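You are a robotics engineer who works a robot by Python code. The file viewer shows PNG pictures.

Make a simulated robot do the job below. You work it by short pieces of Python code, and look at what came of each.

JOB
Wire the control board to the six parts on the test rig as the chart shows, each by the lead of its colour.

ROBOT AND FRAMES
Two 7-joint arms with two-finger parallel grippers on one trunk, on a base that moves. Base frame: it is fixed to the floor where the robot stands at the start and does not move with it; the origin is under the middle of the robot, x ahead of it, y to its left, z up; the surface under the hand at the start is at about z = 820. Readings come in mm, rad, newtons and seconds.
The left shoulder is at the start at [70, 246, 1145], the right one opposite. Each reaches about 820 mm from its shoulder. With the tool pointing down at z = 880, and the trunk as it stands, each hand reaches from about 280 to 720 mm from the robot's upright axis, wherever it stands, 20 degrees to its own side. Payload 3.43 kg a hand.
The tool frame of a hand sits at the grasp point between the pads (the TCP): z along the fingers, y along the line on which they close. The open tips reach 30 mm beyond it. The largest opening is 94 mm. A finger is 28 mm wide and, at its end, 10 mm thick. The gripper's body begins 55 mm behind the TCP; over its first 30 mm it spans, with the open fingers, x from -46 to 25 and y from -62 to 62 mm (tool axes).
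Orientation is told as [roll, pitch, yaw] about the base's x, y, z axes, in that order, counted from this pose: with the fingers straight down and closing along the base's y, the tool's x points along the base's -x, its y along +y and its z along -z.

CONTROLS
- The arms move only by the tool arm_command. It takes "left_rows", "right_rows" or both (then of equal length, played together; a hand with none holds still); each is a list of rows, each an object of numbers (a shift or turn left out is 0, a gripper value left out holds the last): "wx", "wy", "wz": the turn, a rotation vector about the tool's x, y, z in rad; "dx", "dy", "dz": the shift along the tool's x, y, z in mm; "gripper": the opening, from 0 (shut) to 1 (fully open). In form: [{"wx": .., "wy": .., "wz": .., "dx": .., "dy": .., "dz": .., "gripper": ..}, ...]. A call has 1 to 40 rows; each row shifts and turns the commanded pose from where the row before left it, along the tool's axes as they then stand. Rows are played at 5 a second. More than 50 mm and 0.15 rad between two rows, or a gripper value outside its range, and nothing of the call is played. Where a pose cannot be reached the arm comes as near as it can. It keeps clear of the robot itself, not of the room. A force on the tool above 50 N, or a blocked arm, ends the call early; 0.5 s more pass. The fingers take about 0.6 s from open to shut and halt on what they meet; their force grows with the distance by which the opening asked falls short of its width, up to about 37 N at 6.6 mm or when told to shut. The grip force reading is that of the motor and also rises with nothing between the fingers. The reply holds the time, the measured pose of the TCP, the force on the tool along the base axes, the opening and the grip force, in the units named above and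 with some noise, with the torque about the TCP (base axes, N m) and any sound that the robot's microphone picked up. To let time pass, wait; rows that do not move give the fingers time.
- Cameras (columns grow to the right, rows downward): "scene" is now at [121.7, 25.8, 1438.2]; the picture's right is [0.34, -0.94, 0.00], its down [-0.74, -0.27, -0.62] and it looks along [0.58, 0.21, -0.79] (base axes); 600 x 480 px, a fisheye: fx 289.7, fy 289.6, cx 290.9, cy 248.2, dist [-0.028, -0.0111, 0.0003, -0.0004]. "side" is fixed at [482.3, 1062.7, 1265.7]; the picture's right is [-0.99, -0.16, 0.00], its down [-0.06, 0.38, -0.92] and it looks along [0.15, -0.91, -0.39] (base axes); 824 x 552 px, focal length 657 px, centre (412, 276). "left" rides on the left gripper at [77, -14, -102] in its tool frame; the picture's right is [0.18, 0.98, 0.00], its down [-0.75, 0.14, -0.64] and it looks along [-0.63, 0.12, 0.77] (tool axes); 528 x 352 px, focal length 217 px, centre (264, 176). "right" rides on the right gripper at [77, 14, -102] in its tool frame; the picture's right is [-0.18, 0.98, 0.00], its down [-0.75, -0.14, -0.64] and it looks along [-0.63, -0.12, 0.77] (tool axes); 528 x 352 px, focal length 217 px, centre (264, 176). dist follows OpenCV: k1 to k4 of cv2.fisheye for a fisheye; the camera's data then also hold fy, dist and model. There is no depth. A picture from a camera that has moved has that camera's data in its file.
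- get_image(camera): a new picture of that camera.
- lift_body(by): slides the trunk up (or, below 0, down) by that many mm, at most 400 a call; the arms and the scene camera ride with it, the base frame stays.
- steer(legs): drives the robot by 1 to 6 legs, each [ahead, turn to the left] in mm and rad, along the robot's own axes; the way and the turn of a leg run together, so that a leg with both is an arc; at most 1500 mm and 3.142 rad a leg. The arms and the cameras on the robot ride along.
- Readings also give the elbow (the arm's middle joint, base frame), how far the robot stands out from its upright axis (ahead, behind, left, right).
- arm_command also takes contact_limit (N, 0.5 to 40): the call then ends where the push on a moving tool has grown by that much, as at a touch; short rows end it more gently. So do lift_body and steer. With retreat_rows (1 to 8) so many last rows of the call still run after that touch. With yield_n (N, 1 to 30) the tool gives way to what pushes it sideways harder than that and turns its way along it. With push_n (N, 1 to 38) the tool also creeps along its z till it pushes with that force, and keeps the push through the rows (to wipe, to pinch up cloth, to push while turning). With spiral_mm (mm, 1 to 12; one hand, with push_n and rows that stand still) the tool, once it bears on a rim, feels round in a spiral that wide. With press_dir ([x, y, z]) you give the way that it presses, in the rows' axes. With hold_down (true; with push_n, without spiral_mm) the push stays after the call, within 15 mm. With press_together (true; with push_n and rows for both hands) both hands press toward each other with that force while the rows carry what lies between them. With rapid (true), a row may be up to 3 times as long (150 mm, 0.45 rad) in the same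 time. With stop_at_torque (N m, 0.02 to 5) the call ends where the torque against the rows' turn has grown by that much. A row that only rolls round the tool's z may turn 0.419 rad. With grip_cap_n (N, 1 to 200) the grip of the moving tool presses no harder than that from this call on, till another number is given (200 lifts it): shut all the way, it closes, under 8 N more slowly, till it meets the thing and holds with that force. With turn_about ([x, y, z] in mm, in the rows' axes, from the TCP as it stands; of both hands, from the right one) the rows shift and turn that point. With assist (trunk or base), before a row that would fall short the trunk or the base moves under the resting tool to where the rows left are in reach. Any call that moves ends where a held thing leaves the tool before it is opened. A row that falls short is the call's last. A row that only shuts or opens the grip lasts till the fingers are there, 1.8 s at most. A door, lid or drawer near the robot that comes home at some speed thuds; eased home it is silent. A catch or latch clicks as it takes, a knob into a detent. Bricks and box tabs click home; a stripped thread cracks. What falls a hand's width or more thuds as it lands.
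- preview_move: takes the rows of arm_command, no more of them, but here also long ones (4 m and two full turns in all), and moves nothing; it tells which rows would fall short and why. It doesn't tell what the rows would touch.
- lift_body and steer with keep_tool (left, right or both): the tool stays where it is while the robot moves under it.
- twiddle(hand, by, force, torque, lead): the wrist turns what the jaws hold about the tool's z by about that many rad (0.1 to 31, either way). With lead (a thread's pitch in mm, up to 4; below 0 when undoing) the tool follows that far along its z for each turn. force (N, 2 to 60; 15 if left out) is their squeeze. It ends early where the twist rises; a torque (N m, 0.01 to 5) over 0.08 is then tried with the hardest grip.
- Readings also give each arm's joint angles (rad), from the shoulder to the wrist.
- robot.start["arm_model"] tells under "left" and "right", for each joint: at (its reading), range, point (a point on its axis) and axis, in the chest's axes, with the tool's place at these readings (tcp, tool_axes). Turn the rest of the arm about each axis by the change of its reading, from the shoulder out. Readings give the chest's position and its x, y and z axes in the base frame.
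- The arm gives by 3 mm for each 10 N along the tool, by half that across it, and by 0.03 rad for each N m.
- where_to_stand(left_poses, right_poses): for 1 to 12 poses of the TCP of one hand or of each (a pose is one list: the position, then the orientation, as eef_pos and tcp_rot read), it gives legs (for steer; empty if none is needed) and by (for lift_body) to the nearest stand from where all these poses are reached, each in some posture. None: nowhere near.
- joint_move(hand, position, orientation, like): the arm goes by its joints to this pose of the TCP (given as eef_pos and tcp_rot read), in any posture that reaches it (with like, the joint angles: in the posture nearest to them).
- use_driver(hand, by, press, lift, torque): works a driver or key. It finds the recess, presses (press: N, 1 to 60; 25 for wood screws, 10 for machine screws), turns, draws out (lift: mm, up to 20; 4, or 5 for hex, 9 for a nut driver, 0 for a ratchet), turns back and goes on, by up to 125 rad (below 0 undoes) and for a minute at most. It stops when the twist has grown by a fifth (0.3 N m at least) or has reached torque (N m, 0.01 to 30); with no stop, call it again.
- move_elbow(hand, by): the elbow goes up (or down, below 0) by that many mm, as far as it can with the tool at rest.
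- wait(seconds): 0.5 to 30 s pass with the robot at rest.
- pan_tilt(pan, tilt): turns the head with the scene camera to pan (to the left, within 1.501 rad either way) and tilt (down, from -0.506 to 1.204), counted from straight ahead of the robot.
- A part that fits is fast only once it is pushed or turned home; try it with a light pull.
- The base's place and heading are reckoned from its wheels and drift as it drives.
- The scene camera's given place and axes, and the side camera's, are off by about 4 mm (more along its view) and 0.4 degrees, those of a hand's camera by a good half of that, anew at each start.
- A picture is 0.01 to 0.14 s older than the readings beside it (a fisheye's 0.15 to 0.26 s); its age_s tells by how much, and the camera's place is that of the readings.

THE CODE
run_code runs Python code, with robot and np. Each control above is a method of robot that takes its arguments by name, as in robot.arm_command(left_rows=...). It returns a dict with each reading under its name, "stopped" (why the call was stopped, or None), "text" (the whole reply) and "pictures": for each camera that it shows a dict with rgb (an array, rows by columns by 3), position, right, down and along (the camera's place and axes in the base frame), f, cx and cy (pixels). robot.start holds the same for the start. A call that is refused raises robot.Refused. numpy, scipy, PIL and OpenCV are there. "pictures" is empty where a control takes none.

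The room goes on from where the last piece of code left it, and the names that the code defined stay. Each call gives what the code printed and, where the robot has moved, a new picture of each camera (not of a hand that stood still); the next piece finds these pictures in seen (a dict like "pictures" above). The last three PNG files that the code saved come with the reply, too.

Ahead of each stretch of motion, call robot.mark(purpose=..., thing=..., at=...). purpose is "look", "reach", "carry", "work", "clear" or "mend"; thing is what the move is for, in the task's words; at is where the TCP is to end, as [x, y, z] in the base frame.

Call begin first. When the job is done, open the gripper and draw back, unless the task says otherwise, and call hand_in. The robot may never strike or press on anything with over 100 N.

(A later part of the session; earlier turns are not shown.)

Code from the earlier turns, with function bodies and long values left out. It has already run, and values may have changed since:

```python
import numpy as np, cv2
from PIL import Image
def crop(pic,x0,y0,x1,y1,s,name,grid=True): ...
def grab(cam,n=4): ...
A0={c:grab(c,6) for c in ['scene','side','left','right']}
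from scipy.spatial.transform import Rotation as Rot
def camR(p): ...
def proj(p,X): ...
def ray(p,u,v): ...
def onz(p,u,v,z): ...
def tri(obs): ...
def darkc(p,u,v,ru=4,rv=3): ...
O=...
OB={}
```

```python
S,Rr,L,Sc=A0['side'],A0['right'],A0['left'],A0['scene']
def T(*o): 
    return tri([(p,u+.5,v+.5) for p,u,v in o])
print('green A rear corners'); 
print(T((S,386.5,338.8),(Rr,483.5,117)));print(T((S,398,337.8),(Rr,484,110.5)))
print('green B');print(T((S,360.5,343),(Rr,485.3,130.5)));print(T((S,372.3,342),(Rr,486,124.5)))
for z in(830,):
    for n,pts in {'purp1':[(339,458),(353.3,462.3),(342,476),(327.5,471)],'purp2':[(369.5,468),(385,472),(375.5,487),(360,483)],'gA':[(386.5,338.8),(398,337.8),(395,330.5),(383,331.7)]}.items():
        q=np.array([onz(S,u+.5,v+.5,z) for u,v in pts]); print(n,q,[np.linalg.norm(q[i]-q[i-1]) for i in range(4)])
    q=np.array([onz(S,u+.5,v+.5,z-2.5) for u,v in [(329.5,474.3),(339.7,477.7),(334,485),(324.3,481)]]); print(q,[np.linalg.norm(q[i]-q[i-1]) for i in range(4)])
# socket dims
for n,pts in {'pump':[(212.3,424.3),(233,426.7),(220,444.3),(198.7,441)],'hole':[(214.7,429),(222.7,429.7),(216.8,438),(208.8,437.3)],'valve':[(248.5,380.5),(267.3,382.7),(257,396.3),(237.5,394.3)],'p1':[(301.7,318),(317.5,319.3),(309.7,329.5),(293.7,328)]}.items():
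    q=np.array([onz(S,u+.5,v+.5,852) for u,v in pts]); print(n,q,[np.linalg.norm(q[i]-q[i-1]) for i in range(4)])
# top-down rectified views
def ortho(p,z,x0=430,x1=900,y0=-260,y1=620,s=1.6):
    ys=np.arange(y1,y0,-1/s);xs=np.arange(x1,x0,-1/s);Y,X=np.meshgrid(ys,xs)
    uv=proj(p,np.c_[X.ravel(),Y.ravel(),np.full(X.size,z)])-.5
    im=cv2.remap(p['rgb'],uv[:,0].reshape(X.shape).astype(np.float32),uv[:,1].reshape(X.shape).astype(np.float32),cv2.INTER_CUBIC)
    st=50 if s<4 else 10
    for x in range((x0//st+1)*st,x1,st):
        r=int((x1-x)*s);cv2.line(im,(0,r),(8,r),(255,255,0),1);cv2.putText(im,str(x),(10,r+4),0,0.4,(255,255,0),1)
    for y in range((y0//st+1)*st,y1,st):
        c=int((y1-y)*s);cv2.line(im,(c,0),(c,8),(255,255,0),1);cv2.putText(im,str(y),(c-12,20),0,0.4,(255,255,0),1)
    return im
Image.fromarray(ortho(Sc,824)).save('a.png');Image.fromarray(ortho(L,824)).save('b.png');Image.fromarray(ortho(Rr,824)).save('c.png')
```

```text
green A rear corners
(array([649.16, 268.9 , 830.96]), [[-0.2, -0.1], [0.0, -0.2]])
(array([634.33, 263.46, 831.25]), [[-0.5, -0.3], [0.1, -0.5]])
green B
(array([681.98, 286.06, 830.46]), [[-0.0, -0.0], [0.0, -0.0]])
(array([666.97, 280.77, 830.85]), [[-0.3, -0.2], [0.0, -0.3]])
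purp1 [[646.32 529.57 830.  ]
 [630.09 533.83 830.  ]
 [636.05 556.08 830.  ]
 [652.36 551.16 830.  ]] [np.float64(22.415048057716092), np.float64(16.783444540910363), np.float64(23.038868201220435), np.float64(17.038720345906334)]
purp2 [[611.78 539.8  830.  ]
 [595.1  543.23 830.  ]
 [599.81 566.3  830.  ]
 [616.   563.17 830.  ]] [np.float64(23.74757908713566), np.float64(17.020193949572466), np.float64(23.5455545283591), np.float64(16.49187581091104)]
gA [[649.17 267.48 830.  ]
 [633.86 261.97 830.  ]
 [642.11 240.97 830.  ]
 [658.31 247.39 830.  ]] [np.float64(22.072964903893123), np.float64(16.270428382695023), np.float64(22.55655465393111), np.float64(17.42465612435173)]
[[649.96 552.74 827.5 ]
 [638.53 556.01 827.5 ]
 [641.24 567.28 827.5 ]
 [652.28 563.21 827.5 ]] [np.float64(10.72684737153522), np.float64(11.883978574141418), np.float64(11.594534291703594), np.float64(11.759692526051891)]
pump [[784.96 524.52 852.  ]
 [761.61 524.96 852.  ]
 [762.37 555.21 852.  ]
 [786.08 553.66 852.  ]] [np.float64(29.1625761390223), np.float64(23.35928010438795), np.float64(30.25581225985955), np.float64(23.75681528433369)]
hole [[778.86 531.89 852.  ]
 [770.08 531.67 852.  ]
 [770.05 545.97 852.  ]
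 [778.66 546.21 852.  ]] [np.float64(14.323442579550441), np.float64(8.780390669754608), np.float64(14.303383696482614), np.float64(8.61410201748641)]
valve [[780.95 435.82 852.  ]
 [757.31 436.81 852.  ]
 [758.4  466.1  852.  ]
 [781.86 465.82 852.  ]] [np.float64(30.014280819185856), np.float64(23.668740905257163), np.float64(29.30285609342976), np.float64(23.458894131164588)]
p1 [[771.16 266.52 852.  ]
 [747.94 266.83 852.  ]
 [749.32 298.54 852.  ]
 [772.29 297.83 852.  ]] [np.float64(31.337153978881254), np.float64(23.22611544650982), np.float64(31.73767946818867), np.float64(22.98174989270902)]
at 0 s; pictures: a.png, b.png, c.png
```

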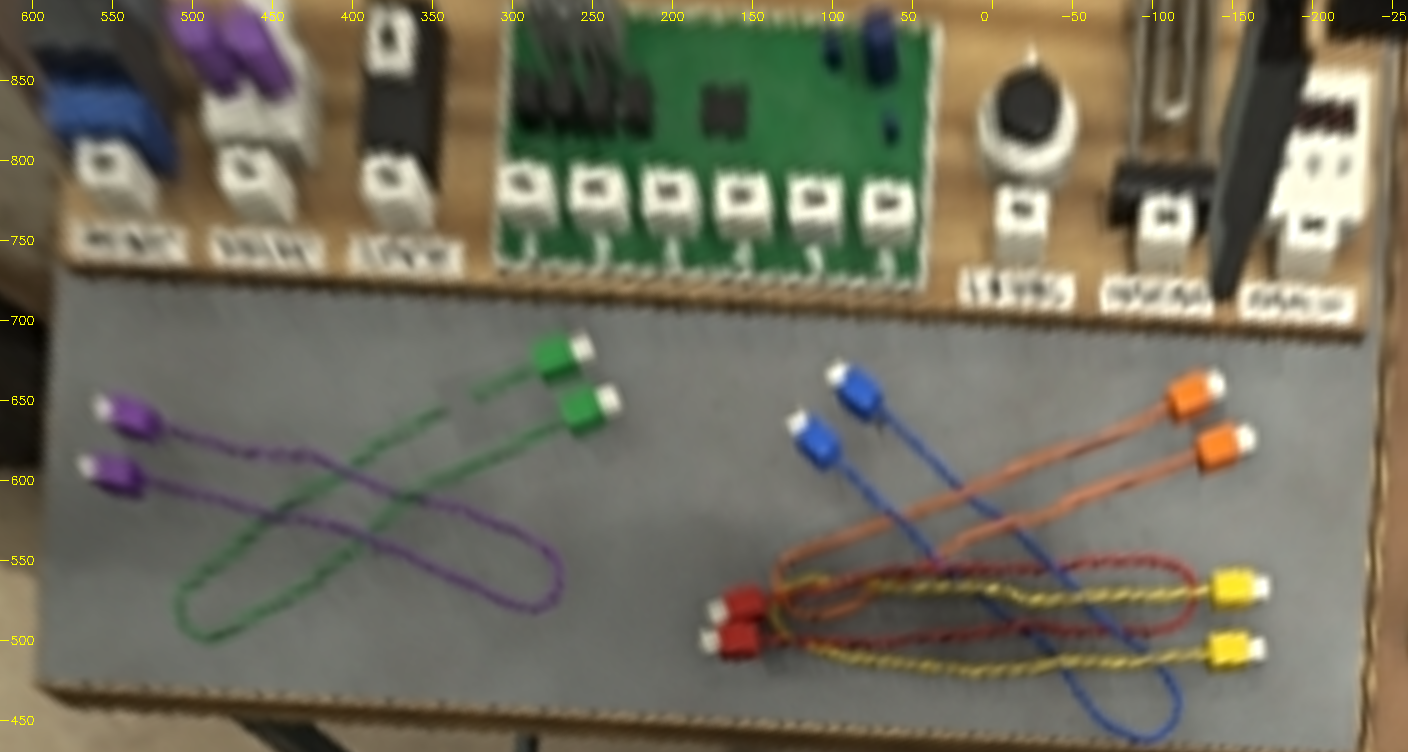

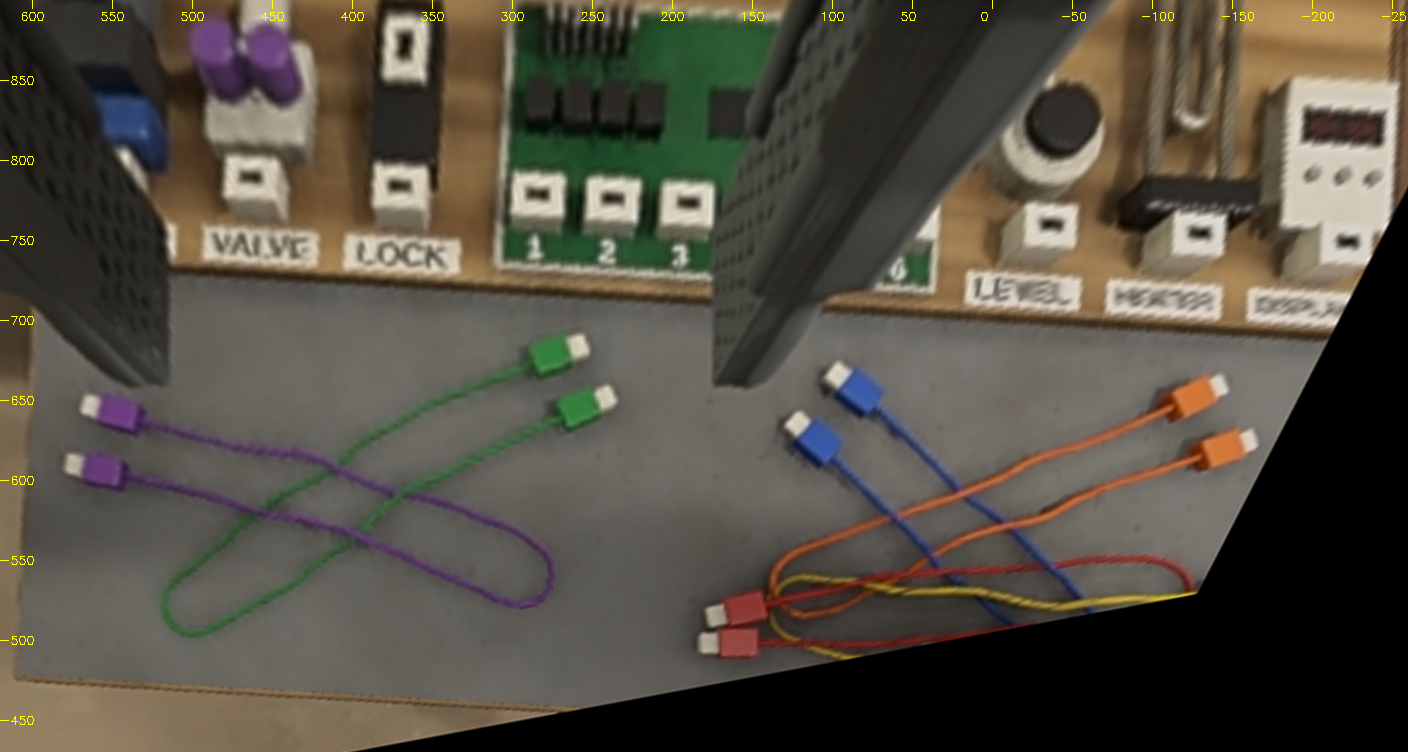

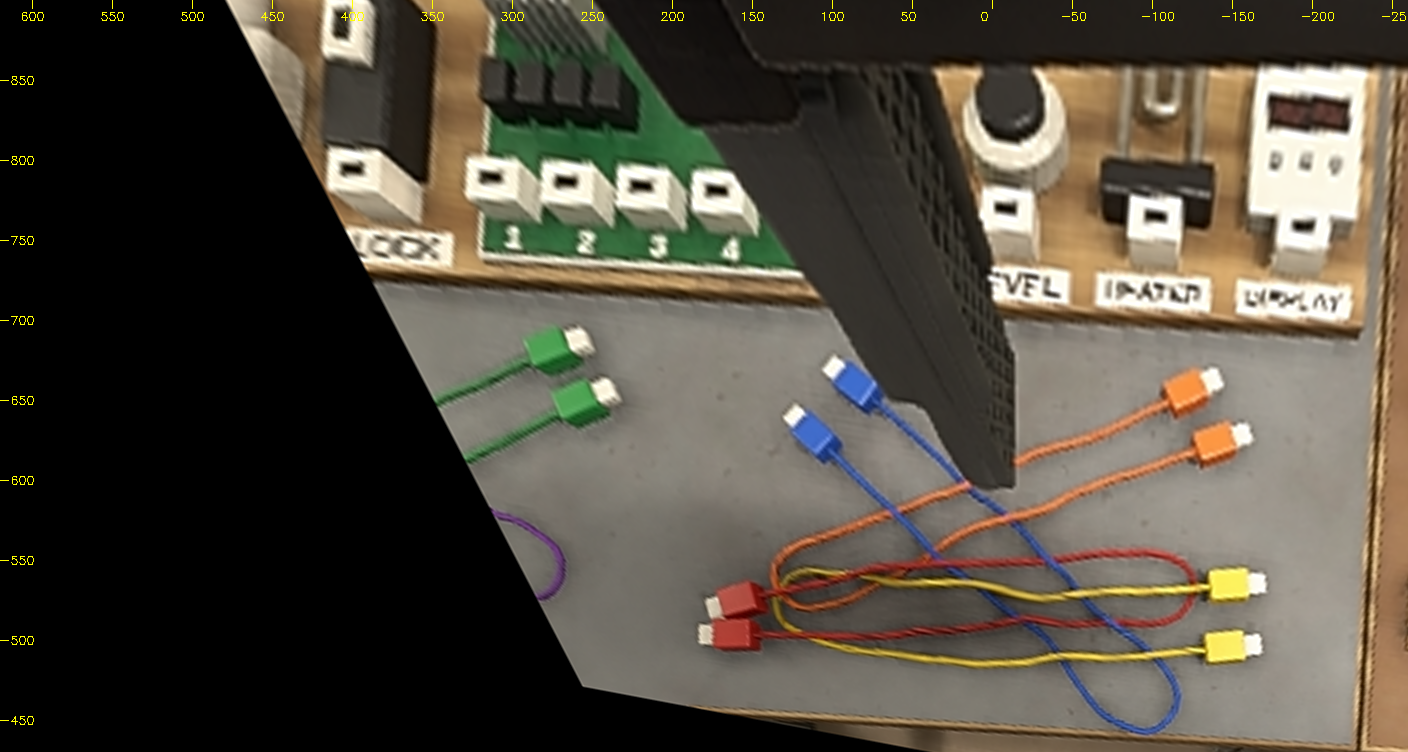

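```python
crop(A0['side'],375,365,455,450,12,'a.png')
crop(A0['right'],255,25,435,135,8,'b.png')
crop(A0['left'],260,65,345,120,14,'c.png')
```

```text
at 0 s; pictures: a.png, b.png, c.png
```

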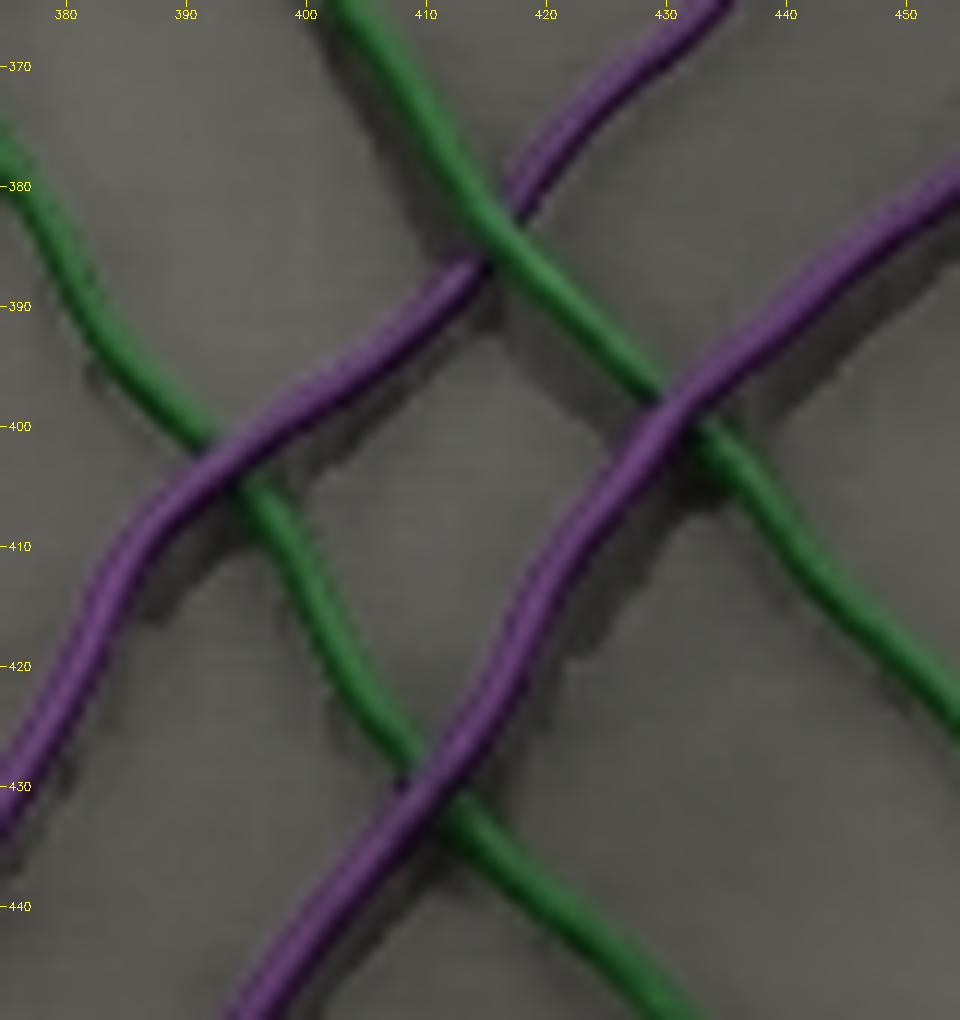

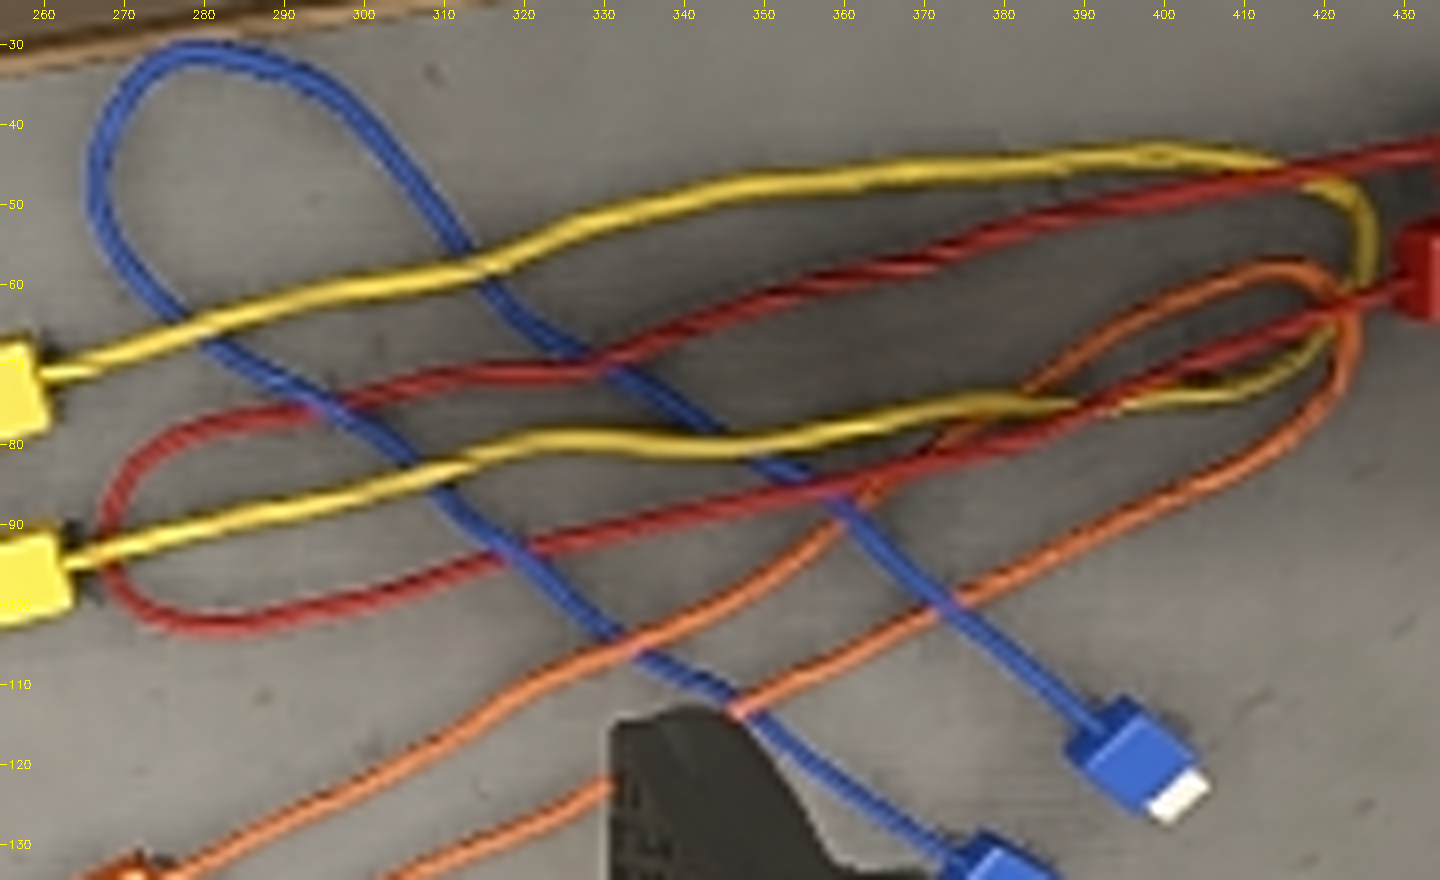

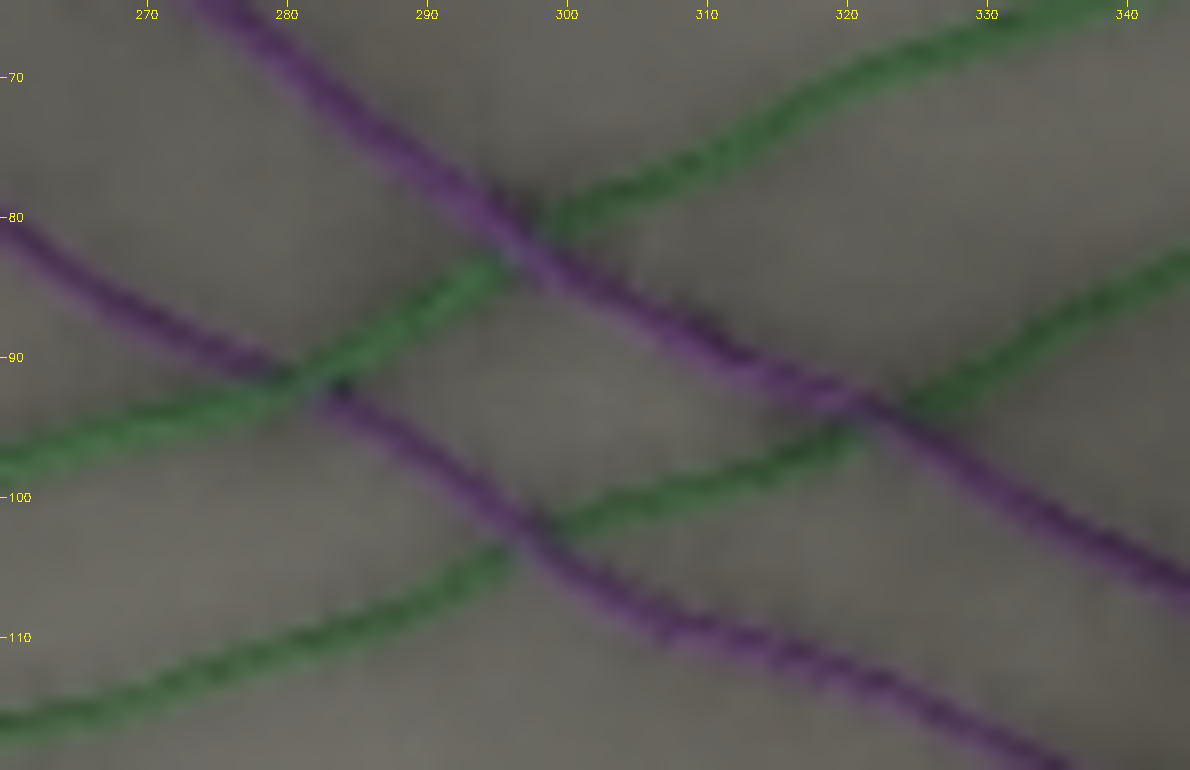

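```python
crop(A0['side'],430,0,620,130,7,'a.png')
crop(A0['scene'],160,0,280,170,6,'b.png')
crop(A0['scene'],400,100,540,270,6,'c.png')
```

```text
at 0 s; pictures: a.png, b.png, c.png
```

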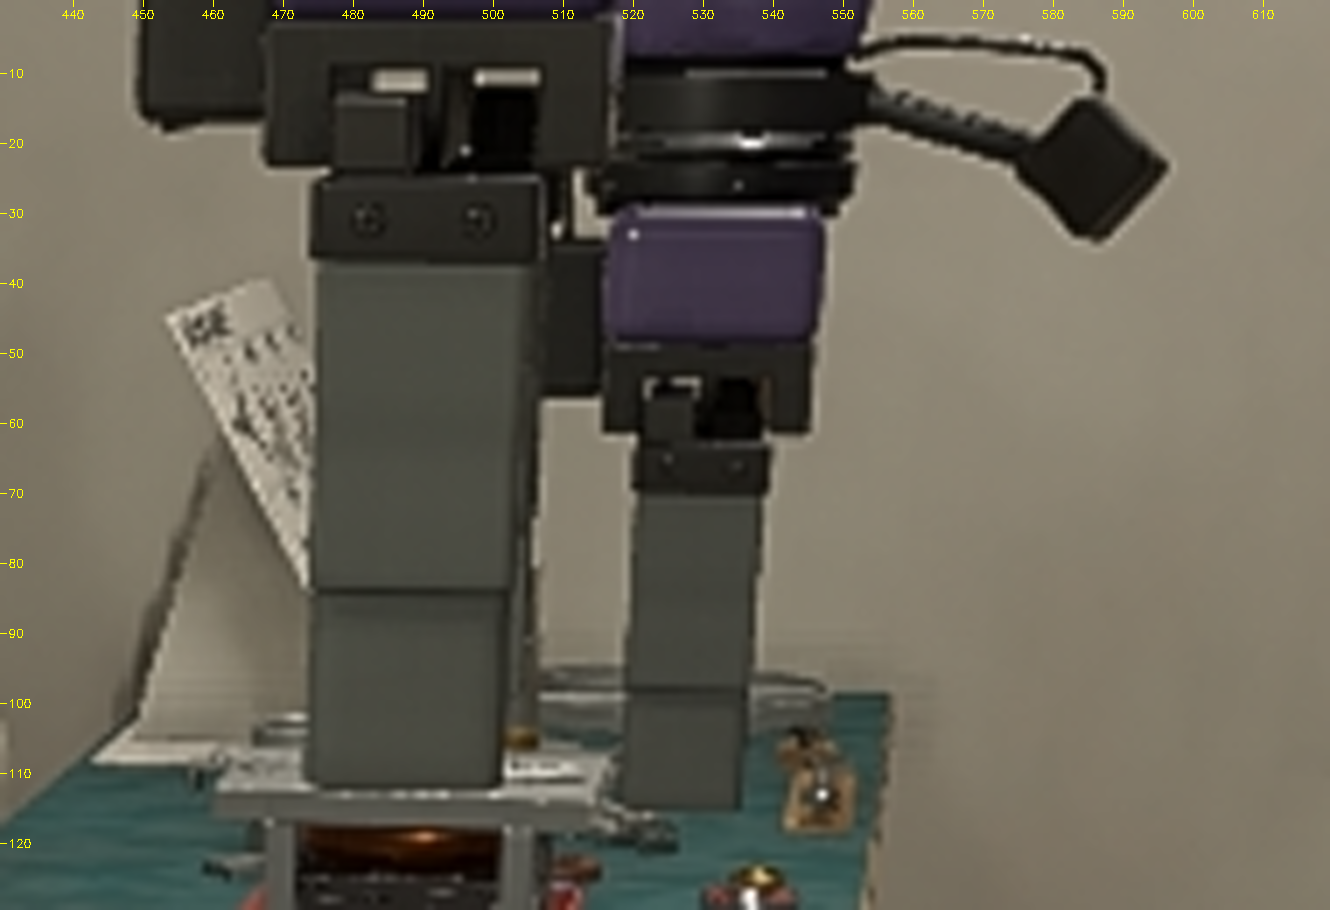

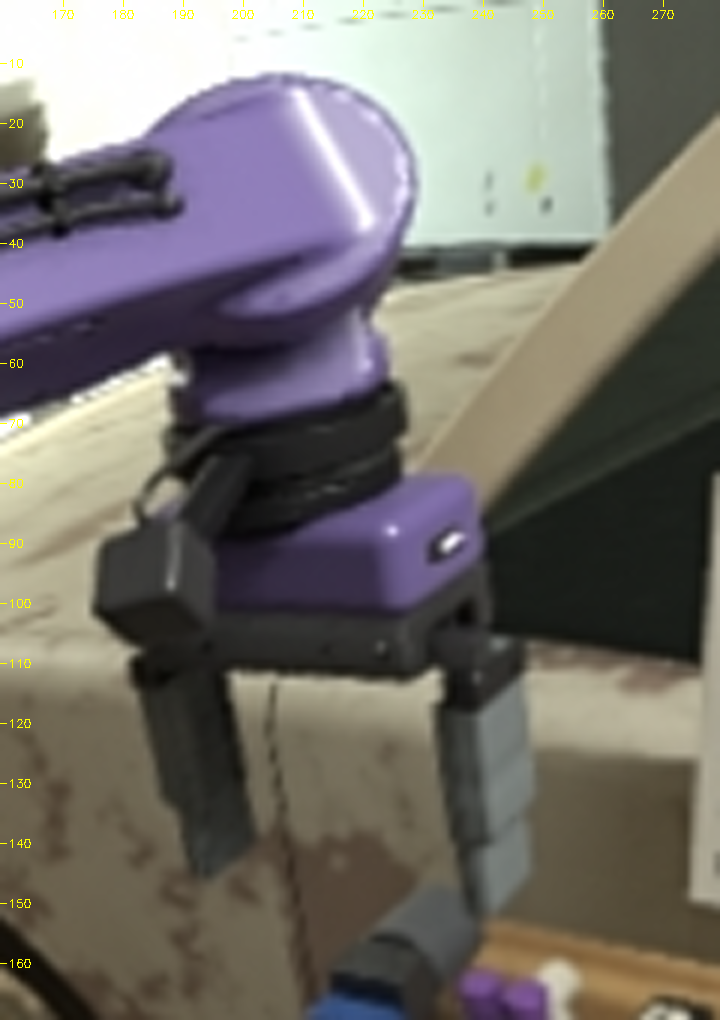

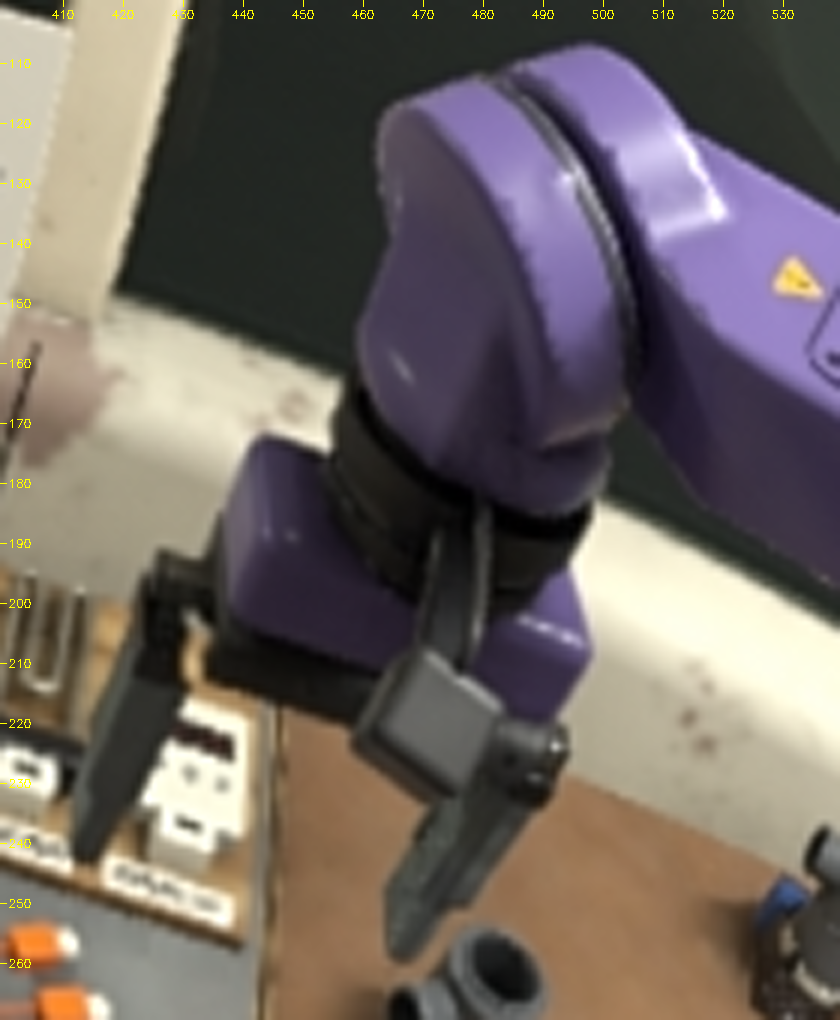

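```python
import os
print(os.cpu_count())
R0=np.diag([-1.,1,-1])
def rpy2R(r): return Rot.from_euler('xyz',r).as_matrix()@R0
def R2rpy(R): return Rot.from_matrix(R@R0.T).as_euler('xyz')
AM=robot.start['arm_model']
def fk(h,q,full=False):
    m=AM[h];R=np.eye(3);t=np.zeros(3);ax=[];pt=[]
    for i in range(7):
        a=R@np.array(m['axis'][i]);a/=np.linalg.norm(a);p=R@np.array(m['point'][i])+t;ax.append(a);pt.append(p)
        Q=Rot.from_rotvec(a*(q[i]-m['at'][i])).as_matrix();R=Q@R;t=Q@(t-p)+p
    P=R@np.array(m['tcp'])+t;Rt=R@np.array(m['tool_axes']).T
    return (P,Rt,np.array(ax),np.array(pt)) if full else (P,Rt)
def ik(h,P,R,q0,n=60):
    q=np.array(q0,float);rg=np.array(AM[h]['range'])
    for i in range(n):
        p,r,ax,pt=fk(h,q,True);e=np.r_[(P-p)/300,Rot.from_matrix(R@r.T).as_rotvec()]
        if np.linalg.norm(e)<1e-4:break
        J=np.vstack([np.cross(ax,p-pt).T/300,ax.T])
        w=np.clip(np.minimum(q-rg[:,0],rg[:,1]-q)/0.5,0.05,1)
        dq=w*(J.T@np.linalg.solve((J*w)@J.T+1e-3*np.eye(6),e));dq*=min(1,0.3/np.abs(dq).max());q=np.clip(q+dq,rg[:,0],rg[:,1])
    return q,np.linalg.norm(P-p),np.linalg.norm(e[3:])
AL=np.radians(40)
def toolR(a,u,al=None):
    al=AL if al is None else al
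    z=np.cos(al)*a-np.sin(al)*u;x=np.sin(al)*a+np.cos(al)*u;return np.c_[x,np.cross(z,x),z]
def hdir(deg): return np.array([np.cos(np.radians(deg)),np.sin(np.radians(deg)),0])
Z=np.array([0,0,1.])
PL={'P1':(641,543,77),'P2':(606,553,78),'G1':(678,274,-70),'G2':(645,256,-69),'B1':(657,84,45),'B2':(623,110,46),'O1':(654,-124,-66),'O2':(622,-141,-72),'Y1':(535,-148,-88),'Y2':(496,-146,-86),'R1':(522,156,102),'R2':(502,162,91)}
SK={'PUMP':(774.5,539),'VALVE':(769.8,451.4),'LOCK':(765.4,363.4),'1':(759.9,283.2),'2':(757,239.5),'3':(754.7,195),'4':(752,151),'5':(749.3,107),'6':(746.5,63.5),'LEVEL':(741.3,-16.3),'HEATER':(735.5,-102.7),'DISPLAY':(730,-188)}
def gpose(k):
    x,y,ph=PL[k];a=hdir(ph);R=toolR(a,Z);c=np.array([x,y,821.5])-3.5*a;return c-R@np.array([-14,0,30]),R
def ipose(k):
    x,y=SK[k];u=-hdir(-3.5);R=toolR(-Z,u);c=np.array([x,y,852+15])-4*u;return c-R@np.array([-14,0,30]),R
def track(h,q,P,R,off,n=12):
    p0,r0=fk(h,q);w=Rot.from_matrix(r0.T@R).as_rotvec();P=P-off
    for s in np.linspace(0,1,n+1)[1:]:
        q,e1,e2=ik(h,p0+(P-p0)*s,r0@Rot.from_rotvec(w*s).as_matrix(),q,30)
    return q,e1,e2
for h in['left','right']:
  for bx in [150]:
    off=np.array([bx,0,1145.]);qi,_,_=track(h,AM[h]['at'],*ipose('3' if h=='left' else 'LEVEL'),off)
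    print(h,bx)
    for k in SK: q,e1,e2=track(h,qi,*ipose(k),off,5);print(' ',k,q,round(e1,1),round(e2,2))
    for k in PL: q,e1,e2=track(h,qi,*gpose(k),off);print(' ',k,q,round(e1,1),round(e2,2))
print(robot.where_to_stand(left_poses=[list(ipose(k)[0])+list(R2rpy(ipose(k)[1])) for k in['PUMP','DISPLAY']]+[list(gpose(k)[0])+list(R2rpy(gpose(k)[1])) for k in['P2','G1','B1','O1','Y2','R2']])['text'])
for z in (150,250,300): print(onz(Sc,300,408,z),onz(S,600,548,z),onz(S,682,488,z))
print('legs',onz(Sc,222,326,0),onz(Sc,365,385,0),onz(Sc,452,405,0))
```

```text
2
left 150
  PUMP [ 2.26  0.81 -0.11  1.38 -2.64  0.3   1.65] 0.0 0.0
  VALVE [ 2.34  0.77 -0.03  1.64 -2.57  0.02  1.75] 0.0 0.0
  LOCK [ 2.33  0.7   0.1   1.81 -2.49 -0.23  1.88] 0.0 0.0
  1 [ 2.28  0.59  0.24  1.9  -2.4  -0.42  2.01] 0.0 0.0
  2 [ 2.25  0.51  0.32  1.93 -2.33 -0.51  2.09] 0.0 0.0
  3 [ 2.21  0.41  0.39  1.93 -2.25 -0.59  2.15] 0.0 0.0
  4 [ 2.19  0.31  0.45  1.91 -2.17 -0.65  2.2 ] 0.0 0.0
  5 [ 2.16  0.2   0.51  1.87 -2.07 -0.69  2.23] 0.0 0.0
  6 [ 2.14  0.09  0.57  1.81 -1.96 -0.73  2.24] 0.0 0.0
  LEVEL [ 2.09 -0.1   0.66  1.66 -1.76 -0.81  2.2 ] 0.0 0.0
  HEATER [ 1.98 -0.27  0.77  1.41 -1.57 -0.94  2.1 ] 0.0 0.0
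  DISPLAY [ 1.69 -0.4   1.01  1.04 -1.59 -1.2   1.97] 0.0 0.0
  P1 [ 1.77 -0.4  -0.83  1.77 -2.86  0.1   1.23] 14.2 0.03
  P2 [ 1.8  -0.4  -0.8   1.88 -2.77 -0.    1.17] 6.0 0.01
  G1 [ 1.87  1.15  0.69  1.62 -0.08 -0.77  1.63] 0.0 0.0
  G2 [ 1.95  1.24  0.61  1.8  -0.22 -0.65  1.68] 0.0 0.0
  B1 [ 2.11 -0.38  0.54  1.7  -1.17 -1.32 -0.12] 0.0 0.0
  B2 [ 2.19 -0.39  0.54  1.86 -1.19 -1.28 -0.01] 0.0 0.0
  O1 [ 1.96 -0.03  0.62  1.68 -0.8   0.27  2.81] 0.0 0.0
  O2 [ 1.93 -0.01  0.68  1.71 -0.8   0.23  2.72] 0.0 0.0
  Y1 [ 1.83  0.13  0.82  1.86 -0.76  0.08  2.42] 0.0 0.0
  Y2 [ 2.03 -0.08  0.67  2.   -0.89  0.39  2.65] 0.0 0.0
  R1 [ 2.05 -0.22  0.57  1.72 -0.44 -1.69  0.47] 0.0 0.0
  R2 [ 2.13 -0.27  0.59  1.89 -0.58 -1.56  0.43] 0.0 0.0
right 150
  PUMP [ 1.21 -0.4   1.62  0.19 -0.01  1.61 -2.14] 496.7 0.53
  VALVE [ 1.23 -0.4   1.57  0.49  0.02  1.69 -2.15] 505.6 0.61
  LOCK [ 1.24 -0.4   1.57  0.46  0.08  1.62 -2.18] 425.1 0.55
  1 [ 1.25 -0.4   1.57  0.57  0.12  1.57 -2.19] 295.7 0.39
  2 [ 1.26 -0.4   1.57  0.69  0.13  1.57 -2.19] 203.5 0.27
  3 [ 1.28 -0.4   1.56  0.73  0.17  1.52 -2.19] 32.6 0.04
  4 [ 1.76 -0.4   0.89  1.04  1.03  1.17 -1.75] 0.0 0.0
  5 [ 1.91 -0.32  0.79  1.26  1.11  1.05 -1.59] 0.0 0.0
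  6 [ 1.99 -0.23  0.74  1.44  1.08  0.98 -1.48] 0.0 0.0
  LEVEL [ 2.1  -0.07  0.65  1.69  0.96  0.87 -1.31] 0.0 0.0
  HEATER [ 2.19  0.11  0.52  1.89  0.78  0.79 -1.19] 0.0 0.0
  DISPLAY [ 2.25  0.31  0.38  2.01  0.59  0.71 -1.14] 0.0 0.0
  P1 [ 1.08 -0.4   1.53  0.48  1.03  0.67 -0.24] 443.6 0.56
  P2 [ 1.05 -0.4   1.54  0.51  0.94  0.7  -0.19] 457.5 0.58
  G1 [ 1.49 -0.4  -0.16  0.87  1.18  2.54 -3.  ] 548.8 2.11
  G2 [ 1.53 -0.4  -0.1   0.94  1.19  2.58 -3.  ] 520.8 2.11
  B1 [1.29 0.46 1.35 1.85 0.21 0.87 0.89] 0.0 0.0
  B2 [1.29 0.39 1.33 1.9  0.13 0.96 0.94] 0.0 0.0
  O1 [ 2.1  -0.4   0.43  1.59  1.55  1.35 -3.  ] 8.7 1.01
  O2 [ 2.13 -0.39  0.45  1.68  1.57  1.39 -3.  ] 5.7 0.91
  Y1 [ 2.09 -0.27  0.59  1.81  1.57  1.6  -3.  ] 4.4 0.71
  Y2 [ 2.12 -0.29  0.64  1.93  1.57  1.57 -3.  ] 3.7 0.6
  R1 [ 1.45  0.32  1.21  1.74  1.84  0.48 -0.86] 0.0 0.0
  R2 [1.47 0.32 1.17 1.9  1.08 0.38 0.09] 0.0 0.0
legs: [[0.0, -0.321], [237.2, 0.0], [0.0, 0.321]]
by: 0.0
[266.28  36.4  150.  ] [252.81 -97.67 150.  ] [  32.99 -330.64  150.  ]
[255.05  35.58 250.  ] [273.38   6.33 250.  ] [  73.26 -205.75  250.  ]
[249.44  35.16 300.  ] [283.66  58.34 300.  ] [  93.4  -143.31  300.  ]
legs [552.   578.08   0.  ] [ 491.08 -234.82    0.  ] [ 477.52 -755.36    0.  ]
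at 0 s; pictures: scene, side
```

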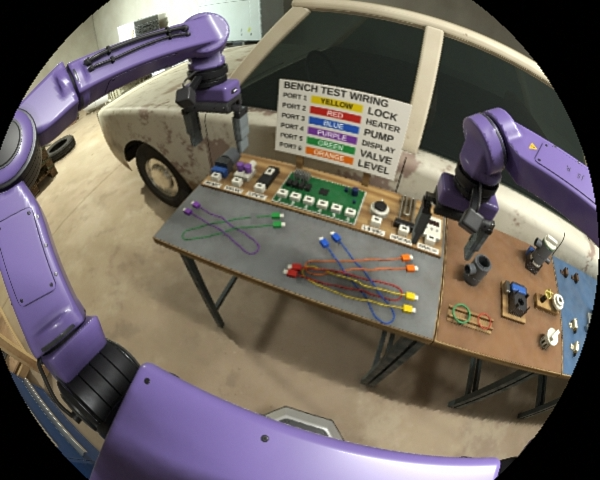

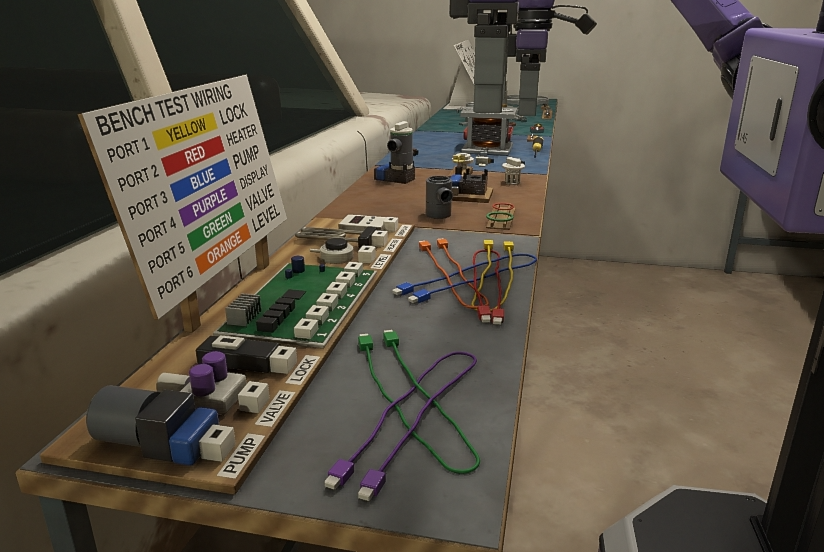

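```python
from scipy.special import ndtr
from scipy.optimize import least_squares
FACES=[(0,1,3,2),(4,6,7,5),(0,4,5,1),(2,3,7,6),(0,2,6,4),(1,5,7,3)]
def box(c,R,lo,hi):
    v=np.array([[x,y,z] for x in(lo[0],hi[0]) for y in(lo[1],hi[1]) for z in(lo[2],hi[2])],float)
    return np.array(c)+v@np.array(R).T
def softpoly(q,X,Y,sig):
    a=np.sum(q[:,0]*np.roll(q[:,1],-1)-q[:,1]*np.roll(q[:,0],-1));s=1 if a>0 else -1
    cov=np.ones_like(X)
    for i in range(len(q)):
        p,n=q[i],q[(i+1)%len(q)]-q[i];l=np.hypot(*n)
        if l<1e-6: continue
        cov=cov*ndtr(s*(n[0]*(Y-p[1])-n[1]*(X-p[0]))/l/sig)
    return cov
def visfaces(V,cp):
    c=V.mean(0);o=[]
    for i,f in enumerate(FACES):
        fc=V[list(f)].mean(0);n=np.cross(V[f[1]]-V[f[0]],V[f[3]]-V[f[0]]);n*=np.sign(n@(fc-c))
        if n@(cp-fc)>0:o.append(i)
    return o
def layers(p,objs,X,Y,sig):
    W=[];rest=np.ones_like(X)
    for V in objs:   # front to back
        uv=proj(p,V)
        if len(V)==8:
            h=cv2.convexHull(uv.astype(np.float32),returnPoints=False).ravel();cs=softpoly(uv[h],X,Y,sig)
            vf=visfaces(V,p['position']);cf=[softpoly(uv[list(FACES[i])],X,Y,sig)+1e-12 for i in vf];t=sum(cf)
            W+=[rest*cs*c/t for c in cf]
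        else:
            cs=softpoly(uv,X,Y,sig);W.append(rest*cs)
        rest=rest*(1-cs)
    return W,rest
def mkpatch(p,objs,m=3,excl=None):
    H,Wd=p['rgb'].shape[:2];mk=np.zeros((H,Wd),np.uint8)
    for V in objs: cv2.fillConvexPoly(mk,cv2.convexHull(np.round(proj(p,V)-.5).astype(np.int32)),1)
    mk=cv2.dilate(mk,cv2.getStructuringElement(cv2.MORPH_ELLIPSE,(2*m+1,2*m+1)))
    if excl is not None: mk[excl>0]=0
    y,x=np.nonzero(mk);I=p['rgb'][y,x].astype(float)
    X,Y=x+.5,y+.5;cx,cy=X.mean(),Y.mean();sx=max(X.std(),Y.std())*1.5
    ang=np.arctan2(Y-cy,X-cx);nb=10
    B=np.stack([np.exp(4*(np.cos(ang-2*np.pi*k/nb)-1)*1.6) for k in range(nb)],1);B/=B.sum(1,keepdims=True)
    return dict(p=p,X=X,Y=Y,I=I,B=B,w=np.ones(len(X)))
def patchres(pt,objs,sig):
    W,rest=layers(pt['p'],objs,pt['X'],pt['Y'],sig)
    A=np.c_[np.stack(W,1),rest[:,None]*pt['B']]*pt['w'][:,None];I=pt['I']*pt['w'][:,None]
    m=pt['I'].mean(0)
    c=np.linalg.solve(A.T@A+0.02*np.eye(A.shape[1]),A.T@I+0.02*m)
    return (A@c-I)
def fit(pics,model,x0,step,sig=0.7,prior=None,m=3,rounds=3,excl=None,pmodel=None):
    x=np.array(x0,float);step=np.array(step,float)
    sigs=sig if isinstance(sig,(list,tuple)) else [sig]*len(pics)
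    for rd in range(rounds):
        k=2.0 if rd==0 and rounds>2 else 1
        pts=[mkpatch(p,(pmodel or model)(x,p),m+(2 if k>1 else 0),None if excl is None else excl[i]) for i,p in enumerate(pics)]
        if rd>0:
            for pt,s in zip(pts,sigs):
                r=np.linalg.norm(patchres(pt,model(x,pt['p']),s),axis=1);pt['w']=1/np.sqrt(1+(r/45)**2)
        def f(d):
            xx=x+d*step;r=[patchres(pt,model(xx,pt['p']),s*k).ravel()/25 for pt,s in zip(pts,sigs)]
            if prior is not None:r.append(prior(xx))
            return np.concatenate(r)
        def jac(d):
            return np.stack([(f(d+e*.05)-f(d-e*.05))/.1 for e in np.eye(len(x))],1)
        o=least_squares(f,np.zeros(len(x)),jac,max_nfev=15,x_scale=1.0,xtol=1e-3,ftol=1e-4);x=x+o.x*step
    sd=np.sqrt(np.diag(np.linalg.pinv(o.jac.T@o.jac)))*step
    return x,sd,np.sqrt(np.mean(o.fun**2))*25
def overlay(p,objs,s=10,m=10,col=(0,255,255),win=None):
    uv=np.vstack([proj(p,V) for V in objs]);H,Wd=p['rgb'].shape[:2]
    x0,y0=np.maximum(np.floor(uv.min(0)-m).astype(int),0);x1,y1=np.minimum(np.ceil(uv.max(0)+m).astype(int),[Wd,H])
    if win:x0,y0,x1,y1=win
    im=cv2.resize(np.ascontiguousarray(p['rgb'][y0:y1,x0:x1]),None,fx=s,fy=s,interpolation=cv2.INTER_CUBIC)
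    for V in objs:
        q=(proj(p,V)-[x0,y0])*s-.5
        fs=[FACES[i] for i in visfaces(V,p['position'])] if len(V)==8 else [range(len(V))]
        for f in fs: cv2.polylines(im,[np.round(q[list(f)]*16).astype(np.int32)],True,col,1,cv2.LINE_AA,4)
    return im
def tile(ims,name,W=1500):
    rows=[];cur=[];w=0
    for im in ims:
        if w+im.shape[1]>W and cur: rows.append(cur);cur=[];w=0
        cur.append(im);w+=im.shape[1]+4
    rows.append(cur);H=sum(max(i.shape[0] for i in r)+4 for r in rows);Wd=max(sum(i.shape[1]+4 for i in r) for r in rows)
    o=np.zeros((H,Wd,3),np.uint8);y=0
    for r in rows:
        x=0
        for i in r:o[y:y+i.shape[0],x:x+i.shape[1]]=i;x+=i.shape[1]+4
        y+=max(i.shape[0] for i in r)+4
    Image.fromarray(o).save(name)
DIM=np.array([23,16,11,11.5,12,6.5])
def plug(c,R,p,D=None):
    D=DIM if D is None else D   # c: body centre; R columns a (tip), side, up
    b=box(c,R,-D[:3]/2,D[:3]/2);t=box(c,R,[D[0]/2,-D[4]/2,-D[5]/2],[D[0]/2+D[3],D[4]/2,D[5]/2])
    ca=box(c,R,[-D[0]/2-8,-1.6,-1.6],[-D[0]/2,1.6,1.6])
    s=(p['position']-c)@R[:,0]
    return [t,b,ca] if s>D[0]/2 else ([ca,b,t] if s<-D[0]/2 else [b,t,ca])
def Rz(deg): return Rot.from_euler('z',deg,degrees=True).as_matrix()
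def m2(x,p): return plug(np.array([x[0],x[1],825.5]),Rz(x[2]),p,x[3:9])
ims=[]
for k in['P1','P2']:
    x,sd,e=fit([S],m2,list(PL[k])+list(DIM),[1,1,3]+[1]*6,0.6);print(k,x,sd,e);ims.append(overlay(S,m2(x,S)))
for k,p in[('Y1',Rr),('Y2',Rr),('G2',S),('B2',S)]:
    x,sd,e=fit([p],m2,list(PL[k])+list(DIM),[1,1,3]+[1]*6,0.6,prior=lambda x:(x[3:]-DIM)/1.);print(k,x,sd,e);ims.append(overlay(p,m2(x,p)))
tile(ims,'a.png')
```

```text
P1 [640.66 544.39  74.24  23.36  17.23  10.53  11.2   12.18   5.21] [0.09 0.15 0.29 0.25 0.2  0.26 0.19 0.14 0.19] 8.04638599044413
P2 [605.28 554.57  78.25  23.82  16.85  10.51  10.59  12.13   5.69] [0.08 0.17 0.26 0.26 0.19 0.31 0.21 0.13 0.2 ] 7.202921130587899
Y1 [ 534.91 -146.48  -89.12   24.95   14.47    9.88   11.27   10.1     5.5 ] [0.08 0.13 0.3  0.25 0.37 0.91 0.29 0.41 0.94] 12.938593977983956
Y2 [ 496.03 -144.46  -87.1    24.36   15.08   10.07   10.85   10.64    5.67] [0.07 0.12 0.27 0.25 0.27 0.93 0.28 0.31 0.95] 12.427022012581372
G2 [645.04 257.97 -65.97  24.5   16.61  11.45   9.85  12.77   5.68] [0.12 0.29 0.38 0.4  0.28 0.35 0.71 0.31 0.76] 7.432642782457825
B2 [624.84 107.54  53.23  24.4   17.91  11.62  12.79  12.99   7.04] [0.18 0.32 0.89 0.47 0.45 0.29 0.34 0.36 0.37] 10.465550612068604
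at 0 s; pictures: a.png
```

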